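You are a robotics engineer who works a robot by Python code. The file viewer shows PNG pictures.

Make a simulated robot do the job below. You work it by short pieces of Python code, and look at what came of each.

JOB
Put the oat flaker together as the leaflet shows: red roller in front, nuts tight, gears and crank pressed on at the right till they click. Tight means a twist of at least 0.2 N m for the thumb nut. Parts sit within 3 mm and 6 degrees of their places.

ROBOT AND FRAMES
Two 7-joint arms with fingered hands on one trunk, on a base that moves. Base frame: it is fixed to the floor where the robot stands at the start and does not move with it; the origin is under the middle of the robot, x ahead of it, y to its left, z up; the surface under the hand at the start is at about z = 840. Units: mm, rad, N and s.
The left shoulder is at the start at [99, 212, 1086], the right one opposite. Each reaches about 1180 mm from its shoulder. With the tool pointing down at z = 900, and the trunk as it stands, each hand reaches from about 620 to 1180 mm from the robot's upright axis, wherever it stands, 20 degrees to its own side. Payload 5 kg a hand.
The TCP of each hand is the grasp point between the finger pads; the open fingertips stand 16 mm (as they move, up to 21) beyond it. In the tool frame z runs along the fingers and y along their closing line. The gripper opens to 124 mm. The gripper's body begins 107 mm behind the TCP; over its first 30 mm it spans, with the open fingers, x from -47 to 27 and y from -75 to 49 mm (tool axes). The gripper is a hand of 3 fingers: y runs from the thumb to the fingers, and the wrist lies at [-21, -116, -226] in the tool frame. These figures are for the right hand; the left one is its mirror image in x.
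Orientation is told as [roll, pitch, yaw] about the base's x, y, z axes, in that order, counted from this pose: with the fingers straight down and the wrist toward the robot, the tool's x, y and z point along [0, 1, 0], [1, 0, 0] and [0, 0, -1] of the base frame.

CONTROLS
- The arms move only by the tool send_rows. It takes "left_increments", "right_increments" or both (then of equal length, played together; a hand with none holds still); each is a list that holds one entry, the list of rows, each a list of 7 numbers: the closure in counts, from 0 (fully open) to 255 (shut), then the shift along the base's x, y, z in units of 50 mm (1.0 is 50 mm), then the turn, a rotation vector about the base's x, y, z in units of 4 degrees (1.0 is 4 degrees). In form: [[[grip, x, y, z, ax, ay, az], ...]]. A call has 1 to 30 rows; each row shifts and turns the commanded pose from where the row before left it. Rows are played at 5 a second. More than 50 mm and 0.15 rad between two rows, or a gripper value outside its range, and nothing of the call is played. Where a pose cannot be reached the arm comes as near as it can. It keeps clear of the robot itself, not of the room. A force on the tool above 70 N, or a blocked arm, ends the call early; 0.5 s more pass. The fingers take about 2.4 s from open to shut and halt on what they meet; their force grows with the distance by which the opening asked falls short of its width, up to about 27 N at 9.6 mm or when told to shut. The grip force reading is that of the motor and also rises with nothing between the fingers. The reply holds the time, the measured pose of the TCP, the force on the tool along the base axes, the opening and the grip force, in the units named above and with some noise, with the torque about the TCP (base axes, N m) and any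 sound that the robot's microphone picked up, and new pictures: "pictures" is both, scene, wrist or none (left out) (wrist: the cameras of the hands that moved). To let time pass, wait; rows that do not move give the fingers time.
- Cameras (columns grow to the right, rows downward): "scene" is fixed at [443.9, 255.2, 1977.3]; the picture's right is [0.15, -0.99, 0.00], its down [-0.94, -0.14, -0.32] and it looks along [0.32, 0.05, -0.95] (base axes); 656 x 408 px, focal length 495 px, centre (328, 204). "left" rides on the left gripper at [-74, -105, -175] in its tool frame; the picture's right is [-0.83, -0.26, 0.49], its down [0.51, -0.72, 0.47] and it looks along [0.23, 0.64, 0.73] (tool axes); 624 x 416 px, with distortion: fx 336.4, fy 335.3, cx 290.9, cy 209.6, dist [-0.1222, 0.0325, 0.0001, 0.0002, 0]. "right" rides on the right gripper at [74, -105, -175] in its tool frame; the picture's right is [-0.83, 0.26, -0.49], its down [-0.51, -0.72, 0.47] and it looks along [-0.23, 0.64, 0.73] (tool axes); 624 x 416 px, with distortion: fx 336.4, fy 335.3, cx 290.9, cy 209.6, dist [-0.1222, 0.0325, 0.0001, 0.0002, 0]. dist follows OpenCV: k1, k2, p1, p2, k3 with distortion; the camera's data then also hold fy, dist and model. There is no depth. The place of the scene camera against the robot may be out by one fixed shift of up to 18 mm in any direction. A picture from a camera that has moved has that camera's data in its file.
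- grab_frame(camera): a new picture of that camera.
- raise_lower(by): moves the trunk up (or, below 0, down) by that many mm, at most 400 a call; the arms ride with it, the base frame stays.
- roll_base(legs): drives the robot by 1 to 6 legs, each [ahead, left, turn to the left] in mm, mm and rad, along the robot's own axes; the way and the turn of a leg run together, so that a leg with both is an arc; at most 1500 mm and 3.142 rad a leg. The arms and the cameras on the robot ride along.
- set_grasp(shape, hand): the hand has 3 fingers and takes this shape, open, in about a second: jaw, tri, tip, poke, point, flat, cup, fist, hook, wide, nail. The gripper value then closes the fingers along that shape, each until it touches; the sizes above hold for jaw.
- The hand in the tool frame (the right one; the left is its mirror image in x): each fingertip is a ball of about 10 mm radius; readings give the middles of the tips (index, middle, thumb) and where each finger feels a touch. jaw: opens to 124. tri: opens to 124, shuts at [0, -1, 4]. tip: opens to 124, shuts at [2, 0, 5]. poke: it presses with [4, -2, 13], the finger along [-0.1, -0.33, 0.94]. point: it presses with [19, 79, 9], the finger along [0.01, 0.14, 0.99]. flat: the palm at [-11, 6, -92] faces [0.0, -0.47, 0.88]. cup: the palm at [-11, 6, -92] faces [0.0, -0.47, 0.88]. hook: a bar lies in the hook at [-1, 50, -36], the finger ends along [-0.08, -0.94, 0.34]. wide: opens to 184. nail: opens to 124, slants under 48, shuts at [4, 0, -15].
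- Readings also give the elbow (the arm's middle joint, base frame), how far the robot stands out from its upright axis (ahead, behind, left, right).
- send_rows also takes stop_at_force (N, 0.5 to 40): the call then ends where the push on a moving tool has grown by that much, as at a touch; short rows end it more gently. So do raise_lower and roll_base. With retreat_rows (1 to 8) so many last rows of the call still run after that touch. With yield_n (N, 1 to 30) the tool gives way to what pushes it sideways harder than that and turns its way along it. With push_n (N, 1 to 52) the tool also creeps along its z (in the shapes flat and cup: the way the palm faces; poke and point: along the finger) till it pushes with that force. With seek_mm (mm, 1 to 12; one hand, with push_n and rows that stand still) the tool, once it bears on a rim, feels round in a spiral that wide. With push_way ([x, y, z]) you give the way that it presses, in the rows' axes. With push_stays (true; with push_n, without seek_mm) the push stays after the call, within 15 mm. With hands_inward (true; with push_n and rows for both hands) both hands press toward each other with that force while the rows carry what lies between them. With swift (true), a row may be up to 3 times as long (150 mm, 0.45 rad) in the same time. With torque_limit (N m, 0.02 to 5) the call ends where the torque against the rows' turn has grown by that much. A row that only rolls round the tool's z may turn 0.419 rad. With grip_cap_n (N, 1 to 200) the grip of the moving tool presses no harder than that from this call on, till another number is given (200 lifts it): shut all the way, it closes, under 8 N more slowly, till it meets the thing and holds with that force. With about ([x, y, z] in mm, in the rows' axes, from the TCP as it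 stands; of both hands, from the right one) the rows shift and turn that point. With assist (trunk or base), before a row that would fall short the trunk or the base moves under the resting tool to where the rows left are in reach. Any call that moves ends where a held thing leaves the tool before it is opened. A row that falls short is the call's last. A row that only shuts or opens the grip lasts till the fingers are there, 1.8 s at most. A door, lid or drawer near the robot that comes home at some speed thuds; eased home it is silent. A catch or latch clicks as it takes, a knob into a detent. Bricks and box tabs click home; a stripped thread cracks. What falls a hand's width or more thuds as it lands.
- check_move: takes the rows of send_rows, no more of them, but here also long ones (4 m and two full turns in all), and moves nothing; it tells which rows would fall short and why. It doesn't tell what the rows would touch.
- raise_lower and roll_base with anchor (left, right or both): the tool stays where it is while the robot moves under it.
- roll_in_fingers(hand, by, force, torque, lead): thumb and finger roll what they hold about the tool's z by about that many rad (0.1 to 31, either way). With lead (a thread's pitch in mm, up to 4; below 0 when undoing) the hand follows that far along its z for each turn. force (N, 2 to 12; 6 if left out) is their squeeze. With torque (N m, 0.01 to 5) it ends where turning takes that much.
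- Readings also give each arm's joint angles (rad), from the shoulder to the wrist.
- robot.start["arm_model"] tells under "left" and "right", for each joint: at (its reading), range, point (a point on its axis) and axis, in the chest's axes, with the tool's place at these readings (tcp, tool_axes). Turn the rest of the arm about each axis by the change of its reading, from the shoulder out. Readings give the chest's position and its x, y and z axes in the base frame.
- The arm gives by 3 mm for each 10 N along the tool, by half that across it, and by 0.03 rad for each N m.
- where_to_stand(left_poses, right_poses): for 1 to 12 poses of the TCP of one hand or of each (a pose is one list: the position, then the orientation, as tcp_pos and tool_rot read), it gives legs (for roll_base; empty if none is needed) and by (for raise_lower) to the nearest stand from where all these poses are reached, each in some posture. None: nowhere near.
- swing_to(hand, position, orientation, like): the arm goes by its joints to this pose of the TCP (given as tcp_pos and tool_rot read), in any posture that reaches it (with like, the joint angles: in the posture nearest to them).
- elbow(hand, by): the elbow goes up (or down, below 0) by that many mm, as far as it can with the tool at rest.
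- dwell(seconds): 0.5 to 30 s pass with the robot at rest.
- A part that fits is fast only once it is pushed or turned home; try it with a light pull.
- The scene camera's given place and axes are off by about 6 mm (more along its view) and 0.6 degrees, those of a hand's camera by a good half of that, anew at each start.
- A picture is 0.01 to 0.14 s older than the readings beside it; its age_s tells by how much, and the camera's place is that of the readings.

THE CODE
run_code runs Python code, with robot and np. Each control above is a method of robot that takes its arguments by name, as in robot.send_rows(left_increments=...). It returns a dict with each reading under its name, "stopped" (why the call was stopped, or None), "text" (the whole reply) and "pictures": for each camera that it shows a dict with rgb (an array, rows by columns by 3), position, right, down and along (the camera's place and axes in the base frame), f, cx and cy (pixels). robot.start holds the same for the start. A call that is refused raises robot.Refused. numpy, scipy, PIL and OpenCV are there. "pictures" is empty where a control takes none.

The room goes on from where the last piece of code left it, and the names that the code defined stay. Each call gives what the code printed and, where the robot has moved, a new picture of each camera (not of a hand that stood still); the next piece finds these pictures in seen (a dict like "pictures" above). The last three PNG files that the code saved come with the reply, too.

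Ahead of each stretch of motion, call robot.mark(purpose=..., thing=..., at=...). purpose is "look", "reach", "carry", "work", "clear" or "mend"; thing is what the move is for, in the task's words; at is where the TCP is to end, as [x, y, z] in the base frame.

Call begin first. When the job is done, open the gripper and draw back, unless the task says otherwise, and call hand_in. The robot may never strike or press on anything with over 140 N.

Request:
begin()

```text
The code runs in /workdir/runs/start0.
t: 0.0
left_tcp_pos: [559.3, 497.1, 1137.8]
left_tool_rot: [-0.001, 0.0, 0.002]
left_force: [-0.4, 0.1, 0.2]
left_wrist_torque: [0.01, -0.01, 0.05]
left_opening: 123.5
left_finger_force: 0.0
left_shape: jaw
left_fingertips: [[-9.8, 70.6, 4.5], [15.9, 71.7, 4.6], [-0.1, -72.0, 1.4]]
left_joint angles: [0.805, 1.564, 0.506, 2.054, 1.581, -1.602, 0.48]
left_elbow: [128.8, 689.0, 1104.7]
right_tcp_pos: [815.4, -95.1, 1153.6]
right_tool_rot: [-0.001, 0.0, 0.0]
right_force: [0.1, 0.5, -0.3]
right_wrist_torque: [0.02, 0.02, 0.02]
right_opening: 123.2
right_finger_force: 0.1
right_shape: jaw
right_fingertips: [[8.8, 71.1, 3.9], [-15.9, 71.8, 5.1], [-0.5, -73.0, 1.6]]
right_joint angles: [2.073, 0.405, -0.696, 1.656, 0.833, -2.011, 0.757]
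right_elbow: [546.5, -379.9, 1054.6]
trunk travel left (down, up): [-275.0, 288.0]
robot x, y, heading: [0.1, -0.9, 0.003]
stands out: [912.0, 297.0, 768.0, 472.0]
chest position: [83.1, 0.4, 1098.3]
chest axes: [[0.8074, 0.0, -0.59], [0.0, 1.0, 0.0], [0.59, 0.0, 0.8074]]
at 0 s; pictures: scene, right, left
```

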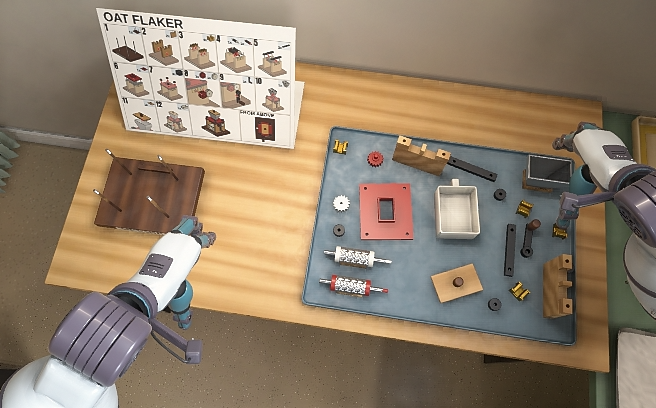

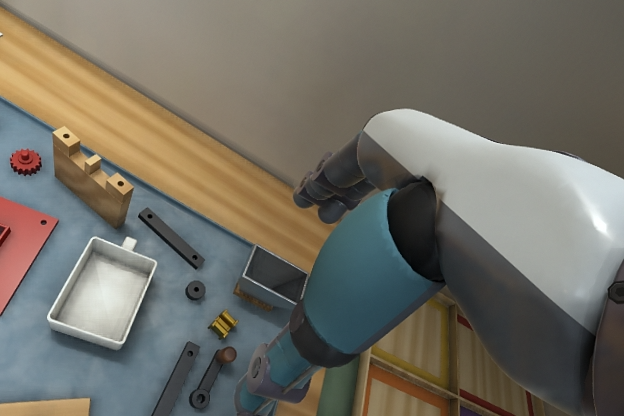

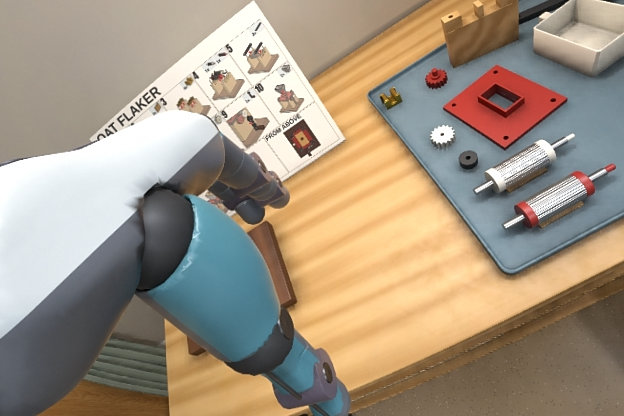

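```python
from PIL import Image
import cv2, os
print(robot.start.keys())
print(robot.start['arm_model'])
P=robot.start['pictures']
for k,v in P.items(): print(k,{a:(b if a!='rgb' else b.shape) for a,b in v.items()})
def crop(img,box,s,name):
    im=Image.fromarray(img).crop(box); im=im.resize((int(im.width*s),int(im.height*s)),Image.LANCZOS); im.save(name)
crop(P['scene']['rgb'],(90,0,310,155),6,'a.png')
crop(P['scene']['rgb'],(295,115,600,355),4.5,'b.png')
print(os.getcwd(), os.listdir('.'))
```

```text
dict_keys(['stopped', 'text', 't', 'left_tcp_pos', 'left_tool_rot', 'left_force', 'left_wrist_torque', 'left_opening', 'left_finger_force', 'left_shape', 'left_fingertips', 'left_joint angles', 'left_elbow', 'right_tcp_pos', 'right_tool_rot', 'right_force', 'right_wrist_torque', 'right_opening', 'right_finger_force', 'right_shape', 'right_fingertips', 'right_joint angles', 'right_elbow', 'trunk travel left (down, up)', 'robot x, y, heading', 'stands out', 'chest position', 'chest axes', 'pictures', 'arm_model'])
{'left': {'at': [0.80407, 1.56434, 0.50527, 2.0539, 1.58127, -1.60274, 0.48084], 'range': [[-1.15192, 2.96706], [-0.40143, 2.56563], [-2.56563, 2.56563], [0.03491, 2.51327], [-2.86234, 2.86234], [-2.00713, 2.00713], [-3.00197, 3.00197]], 'point': [[20.0, 127.9, 0.0], [20.0, 211.7, 0.0], [20.7, 355.2, -0.7], [31.5, 690.2, 32.5], [68.0, 656.8, 169.7], [136.1, 518.2, 427.2], [188.7, 518.2, 411.2]], 'axis': [[0.0, -1.0, 0.0], [0.6937, 0.0, 0.7202], [-0.0047, -1.0, 0.0045], [0.966, -0.0057, -0.2584], [-0.2267, 0.4617, -0.8576], [-0.1343, -0.8869, -0.442], [-0.9569, 0.0002, 0.2903]], 'slides': [False, False, False, False, False, False, False], 'tcp': [362.6, 496.8, 313.3], 'tool_axes': [[0.0, 1.0, -0.0007], [0.8077, 0.0004, 0.5895], [0.5895, -0.0006, -0.8077]]}, 'right':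 {'at': [2.07345, 0.40422, -0.69708, 1.65614, 0.83322, -2.0101, 0.7573], 'range': [[-1.15192, 2.96706], [-0.40143, 2.56563], [-2.56563, 2.56563], [0.03491, 2.51327], [-2.86234, 2.86234], [-2.00713, 2.00713], [-3.00197, 3.00197]], 'point': [[20.0, -128.0, 0.0], [20.0, -211.7, 0.0], [135.6, -268.2, 63.6], [400.1, -378.7, 240.4], [397.9, -303.1, 365.1], [332.9, -116.4, 591.1], [385.6, -116.4, 575.2]], 'axis': [[0.0, -1.0, 0.0], [0.4818, 0.0, -0.8763], [0.8057, -0.3932, 0.443], [-0.5735, -0.7049, 0.4173], [-0.2164, 0.6217, 0.7528], [0.199, -0.7268, 0.6574], [0.9571, 0.0, -0.2898]], 'slides': [False, False, False, False, False, False, False], 'tcp': [559.5, -95.1, 477.4], 'tool_axes': [[0.0001, 1.0, 0.0002], [0.8074, -0.0002, 0.59], [0.59, 0.0001, -0.8074]]}}
scene {'position': array([ 443.9,  255.2, 1977.3]), 'right': array([ 0.1514, -0.9885,  0.    ]), 'down': array([-0.9355, -0.1433, -0.3229]), 'along': array([ 0.3192,  0.0489, -0.9464]), 'f': 494.8, 'cx': 328.0, 'cy': 204.0, 'age_s': 0.054, 'rgb': (408, 656, 3)}
right {'position': array([ 710.5,  -21.5, 1326.9]), 'right': array([ 0.2617, -0.8304,  0.4919]), 'down': array([-0.721 , -0.507 , -0.4723]), 'along': array([ 0.6417, -0.2311, -0.7314]), 'f': 336.4, 'cx': 290.9, 'cy': 209.6, 'fy': 335.3, 'dist': array([-1.222e-01,  3.250e-02,  1.000e-04,  2.000e-04,  0.000e+00]), 'model': 'radial', 'age_s': 0.029, 'rgb': (416, 624, 3)}
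left {'position': array([ 455.8,  422.4, 1312.8]), 'right': array([-0.2623, -0.8302, -0.492 ]), 'down': array([-0.7209,  0.5075, -0.4719]), 'along': array([ 0.6414,  0.2308, -0.7316]), 'f': 336.4, 'cx': 290.9, 'cy': 209.6, 'fy': 335.3, 'dist': array([-1.222e-01,  3.250e-02,  1.000e-04,  2.000e-04,  0.000e+00]), 'model': 'radial', 'age_s': 0.02, 'rgb': (416, 624, 3)}
/workdir/runs/start0 ['now.json', '.link', '.new', 'a.png', '.mark', '.shown', 'printed.txt', 'pics', 'b.png']
at 0 s; pictures: a.png, b.png
```

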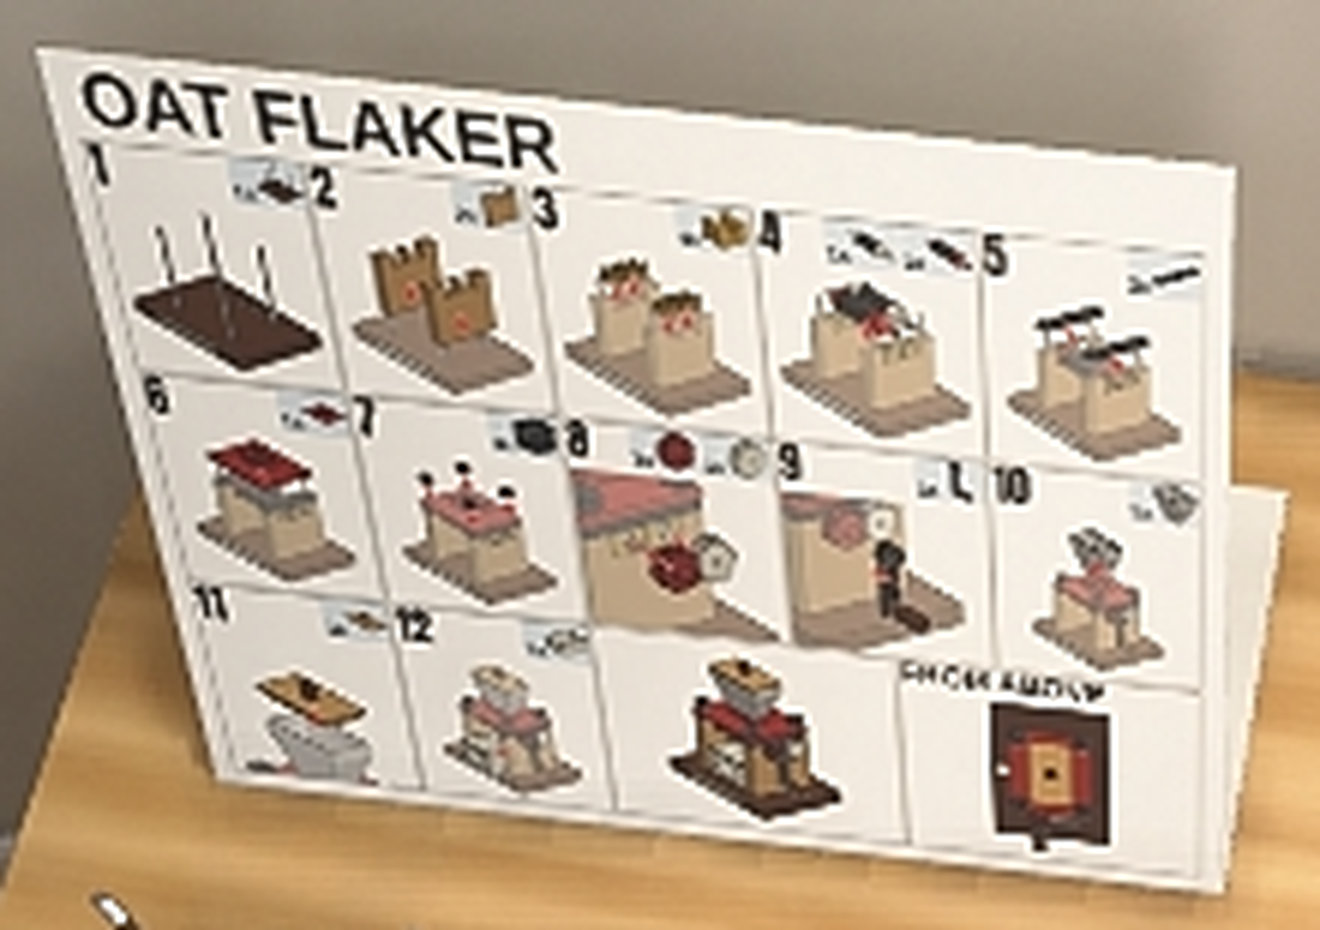

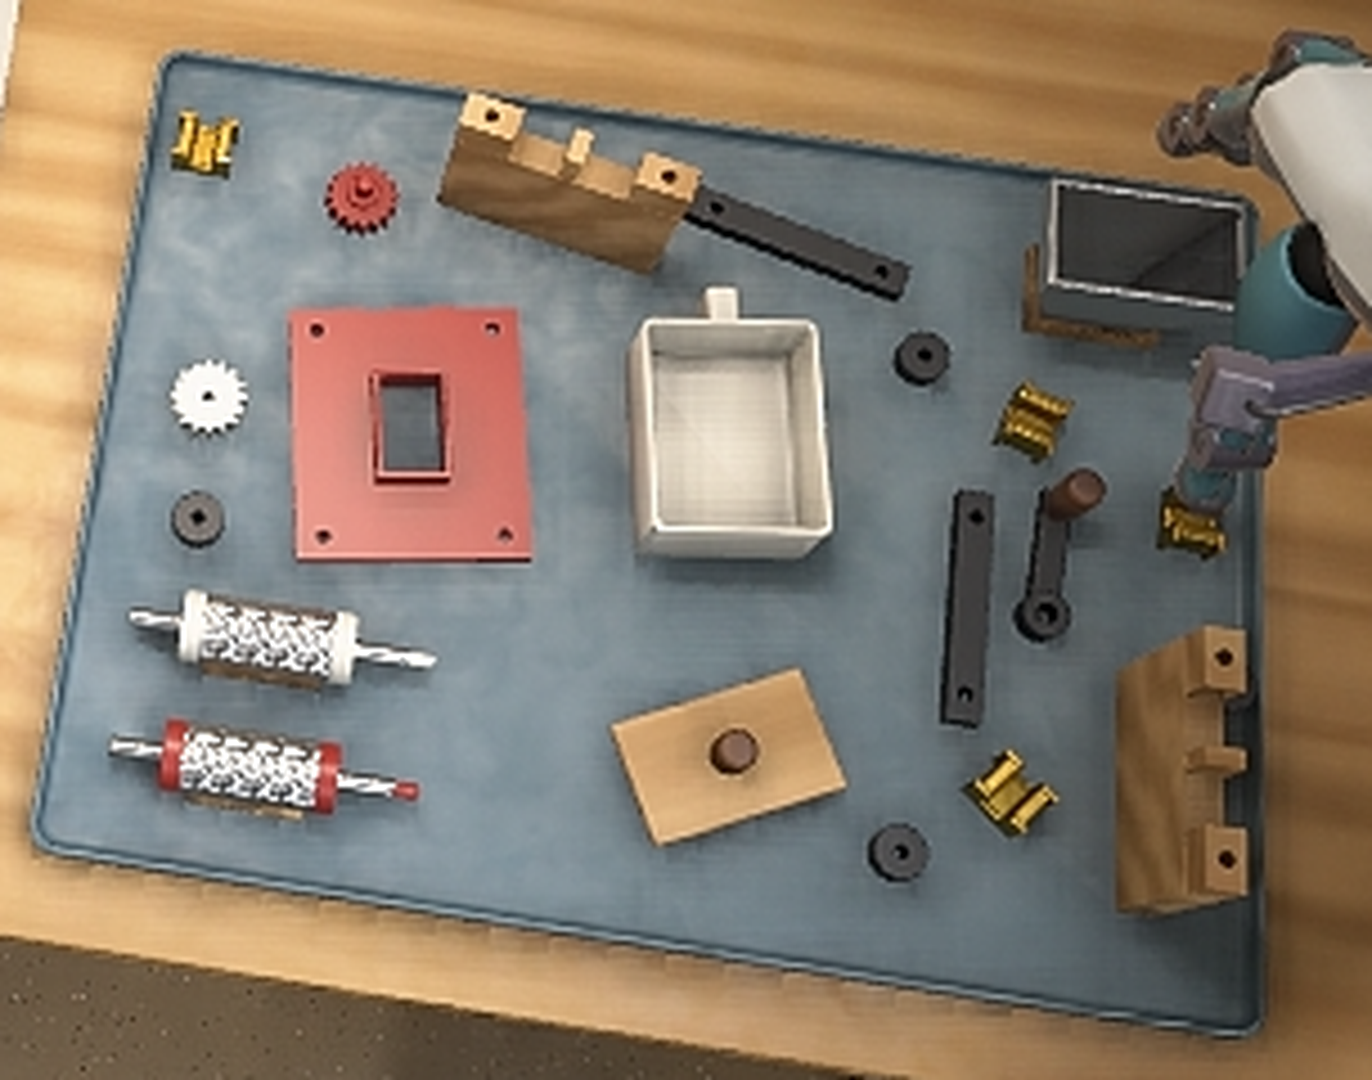

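```python
import time
def grab(cam,n=8):
    fr=[robot.grab_frame(camera=cam) for _ in range(n)]
    f0=fr[0]
    if 'pictures' in f0: fr=[f['pictures'][cam] for f in fr]
    d=dict(fr[-1]); d['rgb']=np.clip(np.mean([f['rgb'].astype(float) for f in fr],0)+.5,0,255).astype(np.uint8)
    for k in ('position','right','down','along'): d[k]=np.mean([f[k] for f in fr],0)
    d['cam']=cam
    return d
t=time.time()
r=robot.grab_frame(camera='scene'); print(r.keys(), time.time()-t)
S0=grab('scene',12); L0=grab('left',8); R0=grab('right',8)
print(time.time()-t)
crop(S0['rgb'],(90,0,310,155),6,'a.png')
crop(L0['rgb'],(150,0,360,200),6,'b.png')
crop(S0['rgb'],(80,135,220,245),8,'c.png')
```

```text
dict_keys(['stopped', 'text', 'taken', 'pictures']) 1.2270476818084717
16.92290186882019
at 0 s; pictures: a.png, b.png, c.png
```

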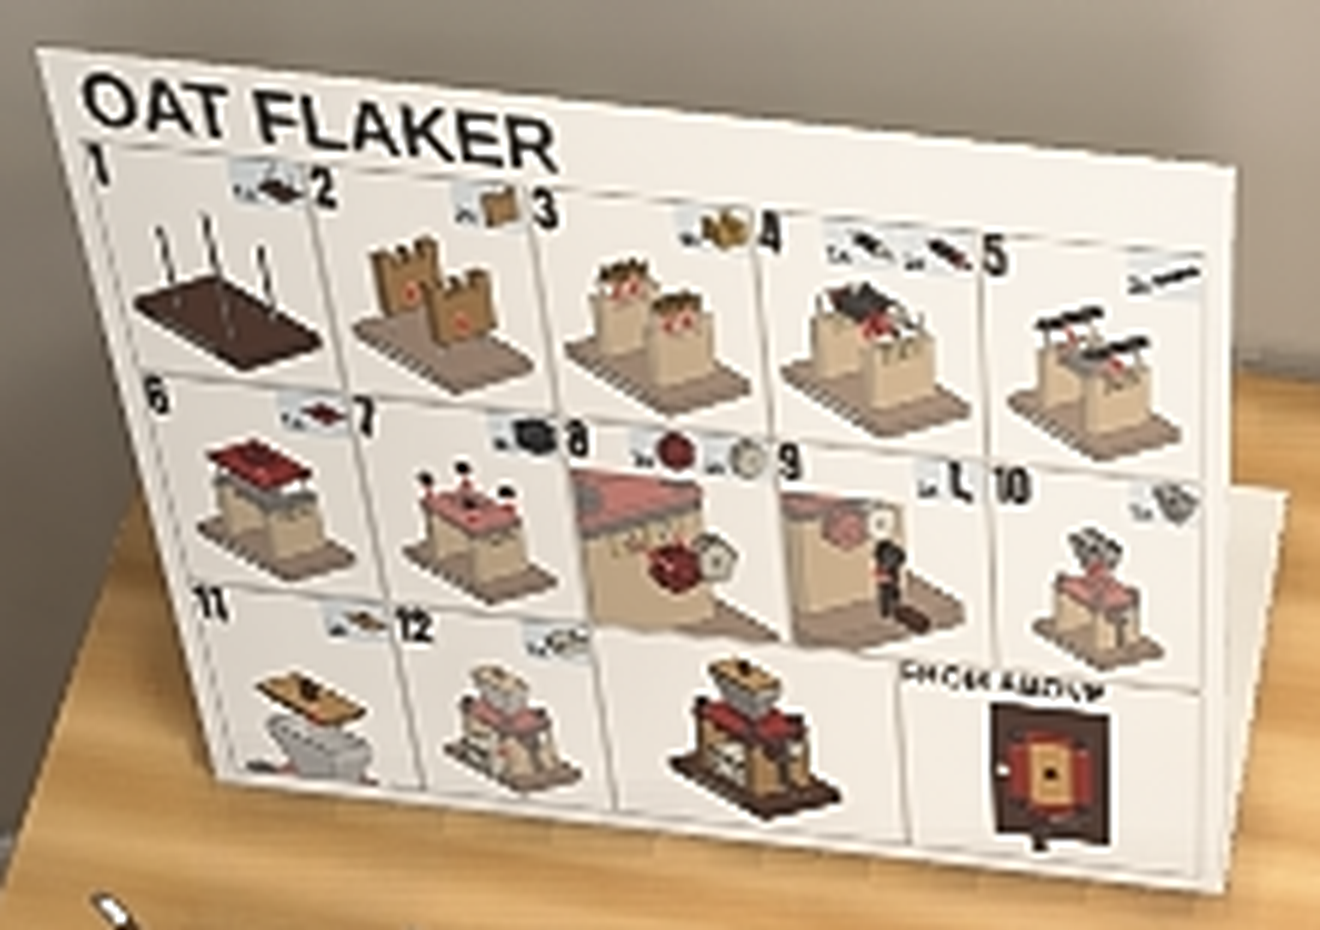

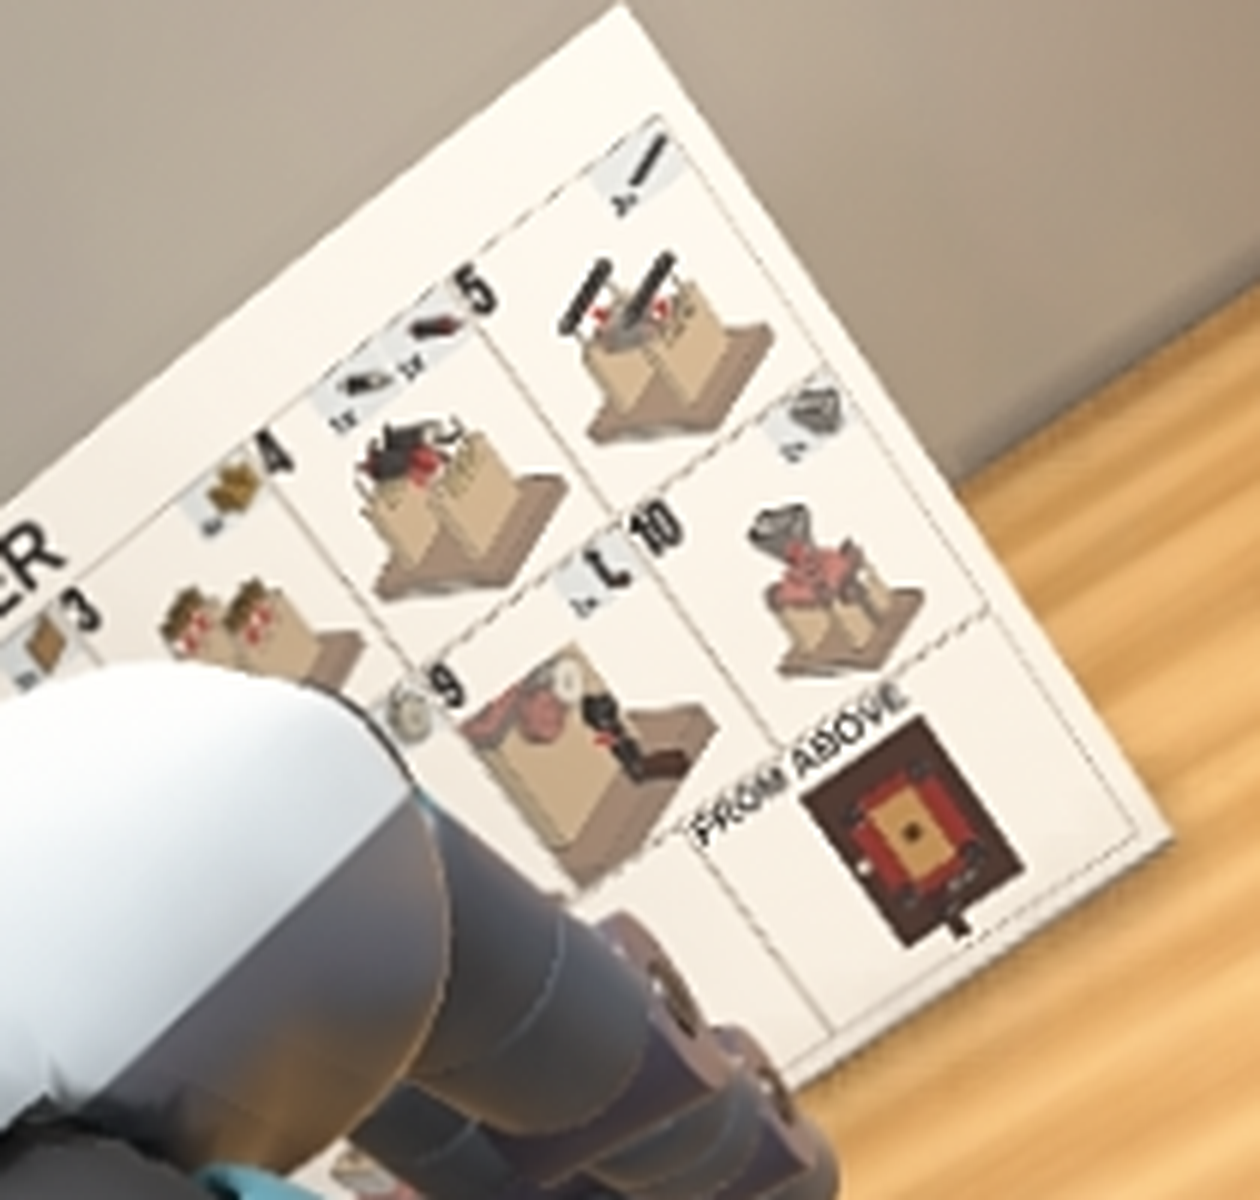

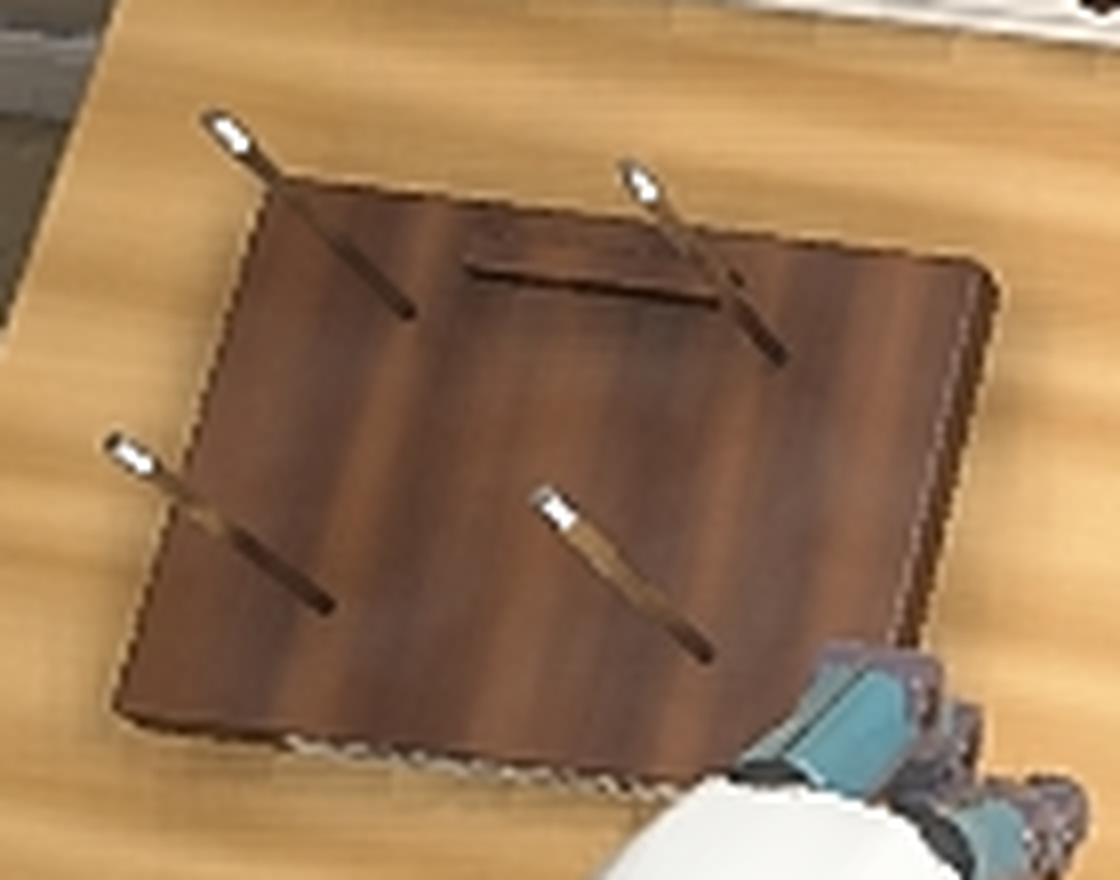

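```python
from scipy.spatial.transform import Rotation as Rot
from scipy.optimize import least_squares
np.set_printoptions(precision=2,suppress=True,linewidth=160)
def camR(c): return np.array([c['right'],c['down'],c['along']],float)
def Kd(c):
    return np.array([[c['f'],0,c['cx']],[0,c.get('fy',c['f']),c['cy']],[0,0,1.]]), np.array(c.get('dist',np.zeros(5)),float)
def proj(c,P):
    P=np.asarray(P,float); sh=P.shape[:-1]
    q=(P.reshape(-1,3)-c['position'])@camR(c).T
    x=q[:,0]/q[:,2]; y=q[:,1]/q[:,2]
    K,d=Kd(c); r2=x*x+y*y
    k=1+d[0]*r2+d[1]*r2*r2
    xd=x*k+2*d[2]*x*y+d[3]*(r2+2*x*x); yd=y*k+d[2]*(r2+2*y*y)+2*d[3]*x*y
    uv=np.stack([K[0,0]*xd+K[0,2],K[1,1]*yd+K[1,2]],-1)
    uv[q[:,2]<1]=-1e4
    return uv.reshape(sh+(2,))
def ray(c,uv):
    K,d=Kd(c)
    p=cv2.undistortPointsIter(np.array(uv,float).reshape(-1,1,2),K,d,None,None,(3,50,1e-9)).reshape(-1,2)
    v=np.c_[p,np.ones(len(p))]@camR(c)
    v/=np.linalg.norm(v,axis=1)[:,None]
    return v[0] if np.ndim(uv)==1 else v
def onz(c,uv,z):
    v=ray(c,uv); t=(z-c['position'][2])/v[...,2]
    return c['position']+v*np.asarray(t)[...,None]
def tri(obs):
    A=np.zeros((3,3));b=np.zeros(3)
    for c,uv in obs:
        v=ray(c,uv);M=np.eye(3)-np.outer(v,v);A+=M;b+=M@c['position']
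    p=np.linalg.solve(A,b)
    return p,[np.round(proj(c,p)-np.array(uv),1).tolist() for c,uv in obs]
def ortho(c,z,x0,x1,y0,y1,s,name=None,grid=20):
    # top view: picture up = +x, picture right = -y
    H=int((x1-x0)*s);W=int((y1-y0)*s)
    X=x1-(np.arange(H)+.5)/s;Y=y1-(np.arange(W)+.5)/s
    G=np.stack(np.broadcast_arrays(X[:,None],Y[None,:],z),-1).astype(float)
    uv=proj(c,G).astype(np.float32)
    im=cv2.remap(c['rgb'],uv[...,0],uv[...,1],cv2.INTER_CUBIC)
    if grid:
        ov=im.copy()
        for x in np.arange(np.ceil(x0/grid)*grid,x1,grid):
            r=int((x1-x)*s);cv2.line(ov,(0,r),(W,r),(0,255,0),1);cv2.putText(im,str(int(x)),(2,r-2),0,.4,(255,255,0),1);cv2.putText(ov,str(int(x)),(2,r-2),0,.4,(255,255,0),1)
        for y in np.arange(np.ceil(y0/grid)*grid,y1,grid):
            r=int((y1-y)*s);cv2.line(ov,(r,0),(r,H),(0,255,0),1);cv2.putText(im,str(int(y)),(r+2,12),0,.4,(255,255,0),1);cv2.putText(ov,str(int(y)),(r+2,12),0,.4,(255,255,0),1)
        im=cv2.addWeighted(im,.7,ov,.3,0)
    if name: Image.fromarray(im).save(name)
    return im
def zoom(c,box,s,name=None,pts=None,step=10,gamma=1.0):
    # enlarged crop with ticks in original pixel coordinates (pixel centres at integers)
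    x0,y0,x1,y1=box
    img=c['rgb'] if isinstance(c,dict) else c
    if gamma!=1: img=(255*(img/255.)**gamma).astype(np.uint8)
    im=np.array(Image.fromarray(img).crop(box).resize((int((x1-x0)*s),int((y1-y0)*s)),Image.BICUBIC))
    for x in range(int(np.ceil(x0/step)*step),x1,step):
        u=int((x-x0+.5)*s);cv2.line(im,(u,0),(u,6),(0,255,0),1);cv2.putText(im,str(x),(u-10,18),0,.38,(0,255,0),1)
    for y in range(int(np.ceil(y0/step)*step),y1,step):
        u=int((y-y0+.5)*s);cv2.line(im,(0,u),(6,u),(0,255,0),1);cv2.putText(im,str(y),(8,u+4),0,.38,(0,255,0),1)
    if pts is not None:
        for p in np.reshape(pts,(-1,2)):
            cv2.drawMarker(im,(int((p[0]-x0+.5)*s),int((p[1]-y0+.5)*s)),(255,0,255),cv2.MARKER_CROSS,7,1)
    if name: Image.fromarray(im).save(name)
    return im
ortho(S0,843,540,1060,-380,330,2,'a.png',grid=50)
ortho(S0,855,620,940,480,880,3,'b.png',grid=20)
ortho(R0,843,540,1060,-380,330,2,'c.png',grid=50)
```

```text
at 0 s; pictures: a.png, b.png, c.png
```

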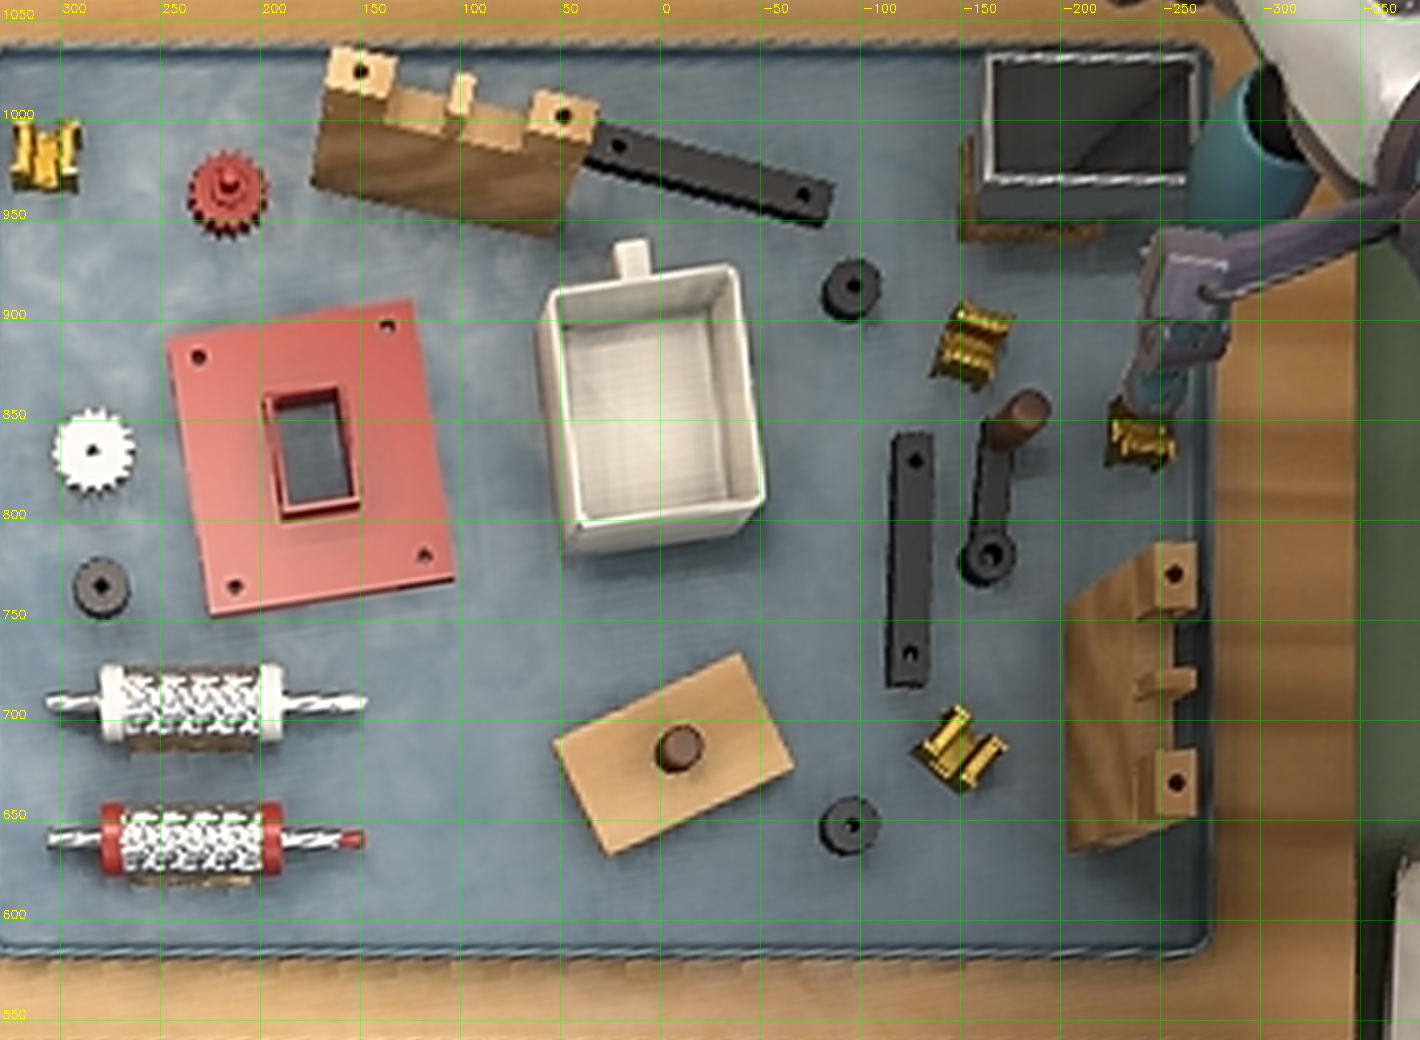

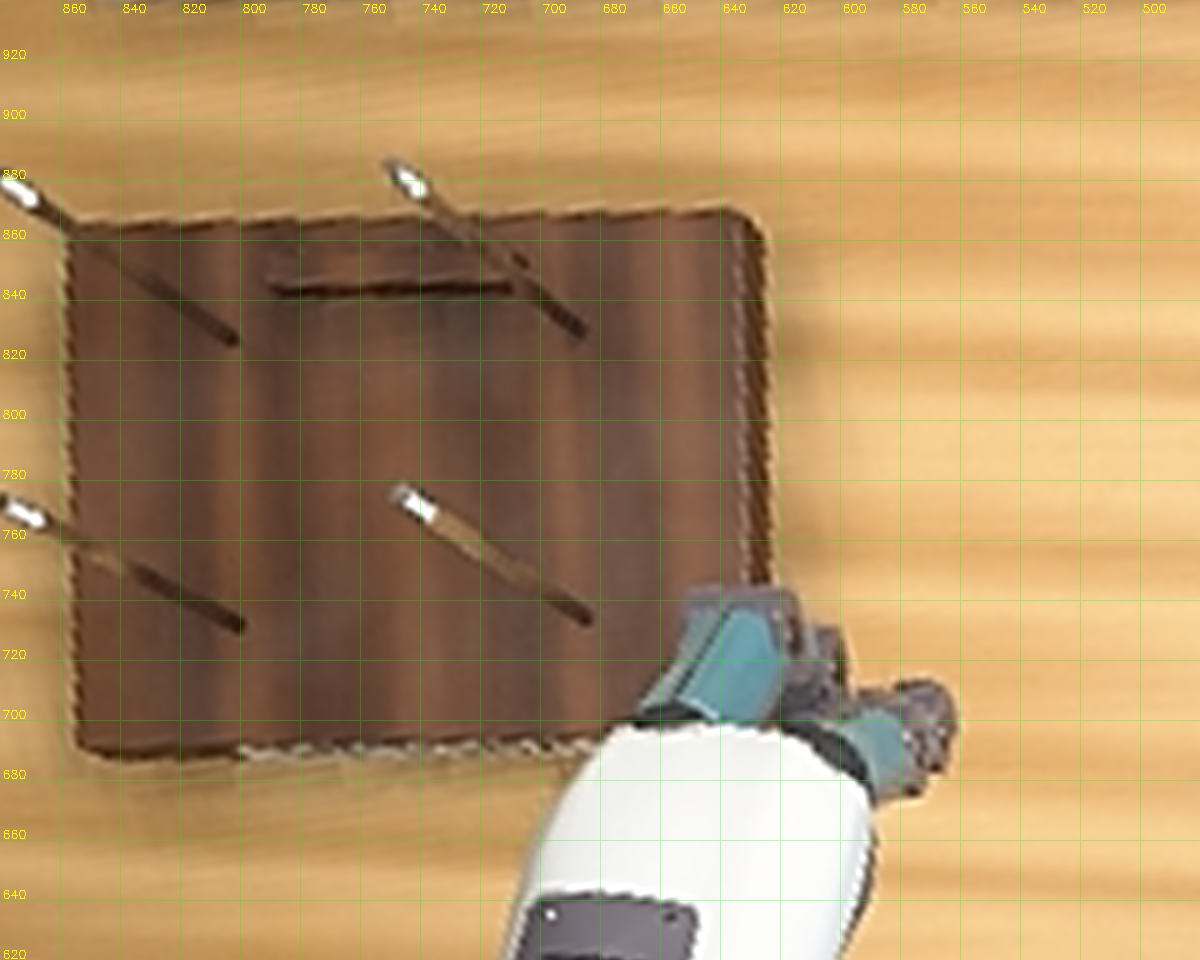

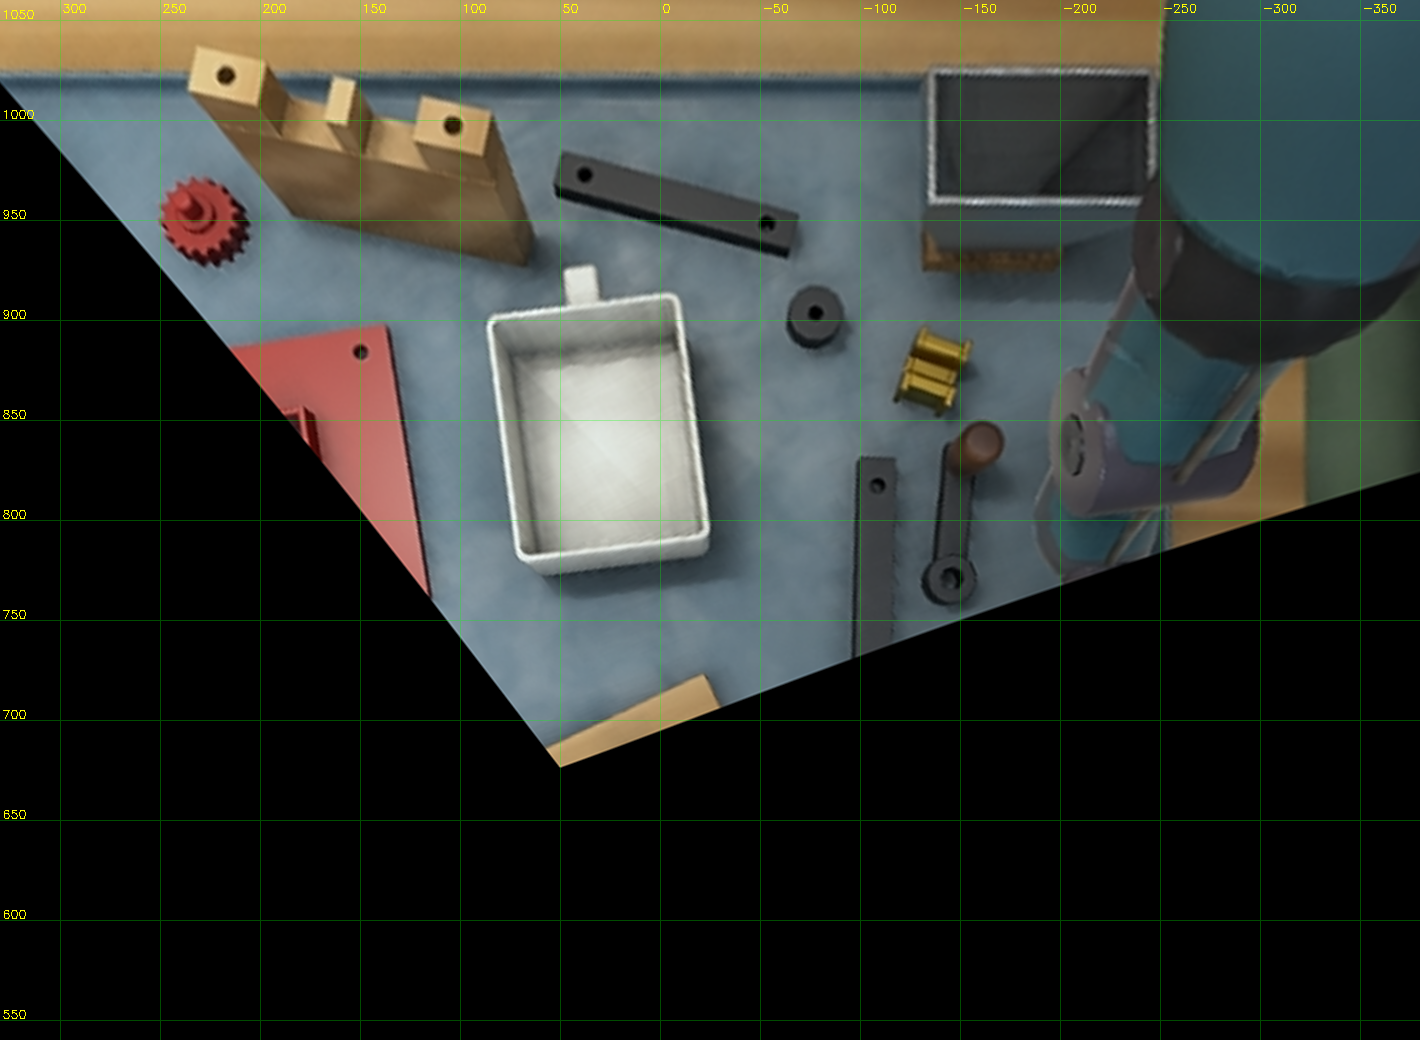

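```python
ortho(L0,843,540,1060,-150,560,2,'a.png',grid=50)
zoom(L0,(360,0,624,280),4.5,'b.png',step=20)
zoom(R0,(0,110,330,416),4,'c.png',step=20)
```

```text
at 0 s; pictures: a.png, b.png, c.png
```

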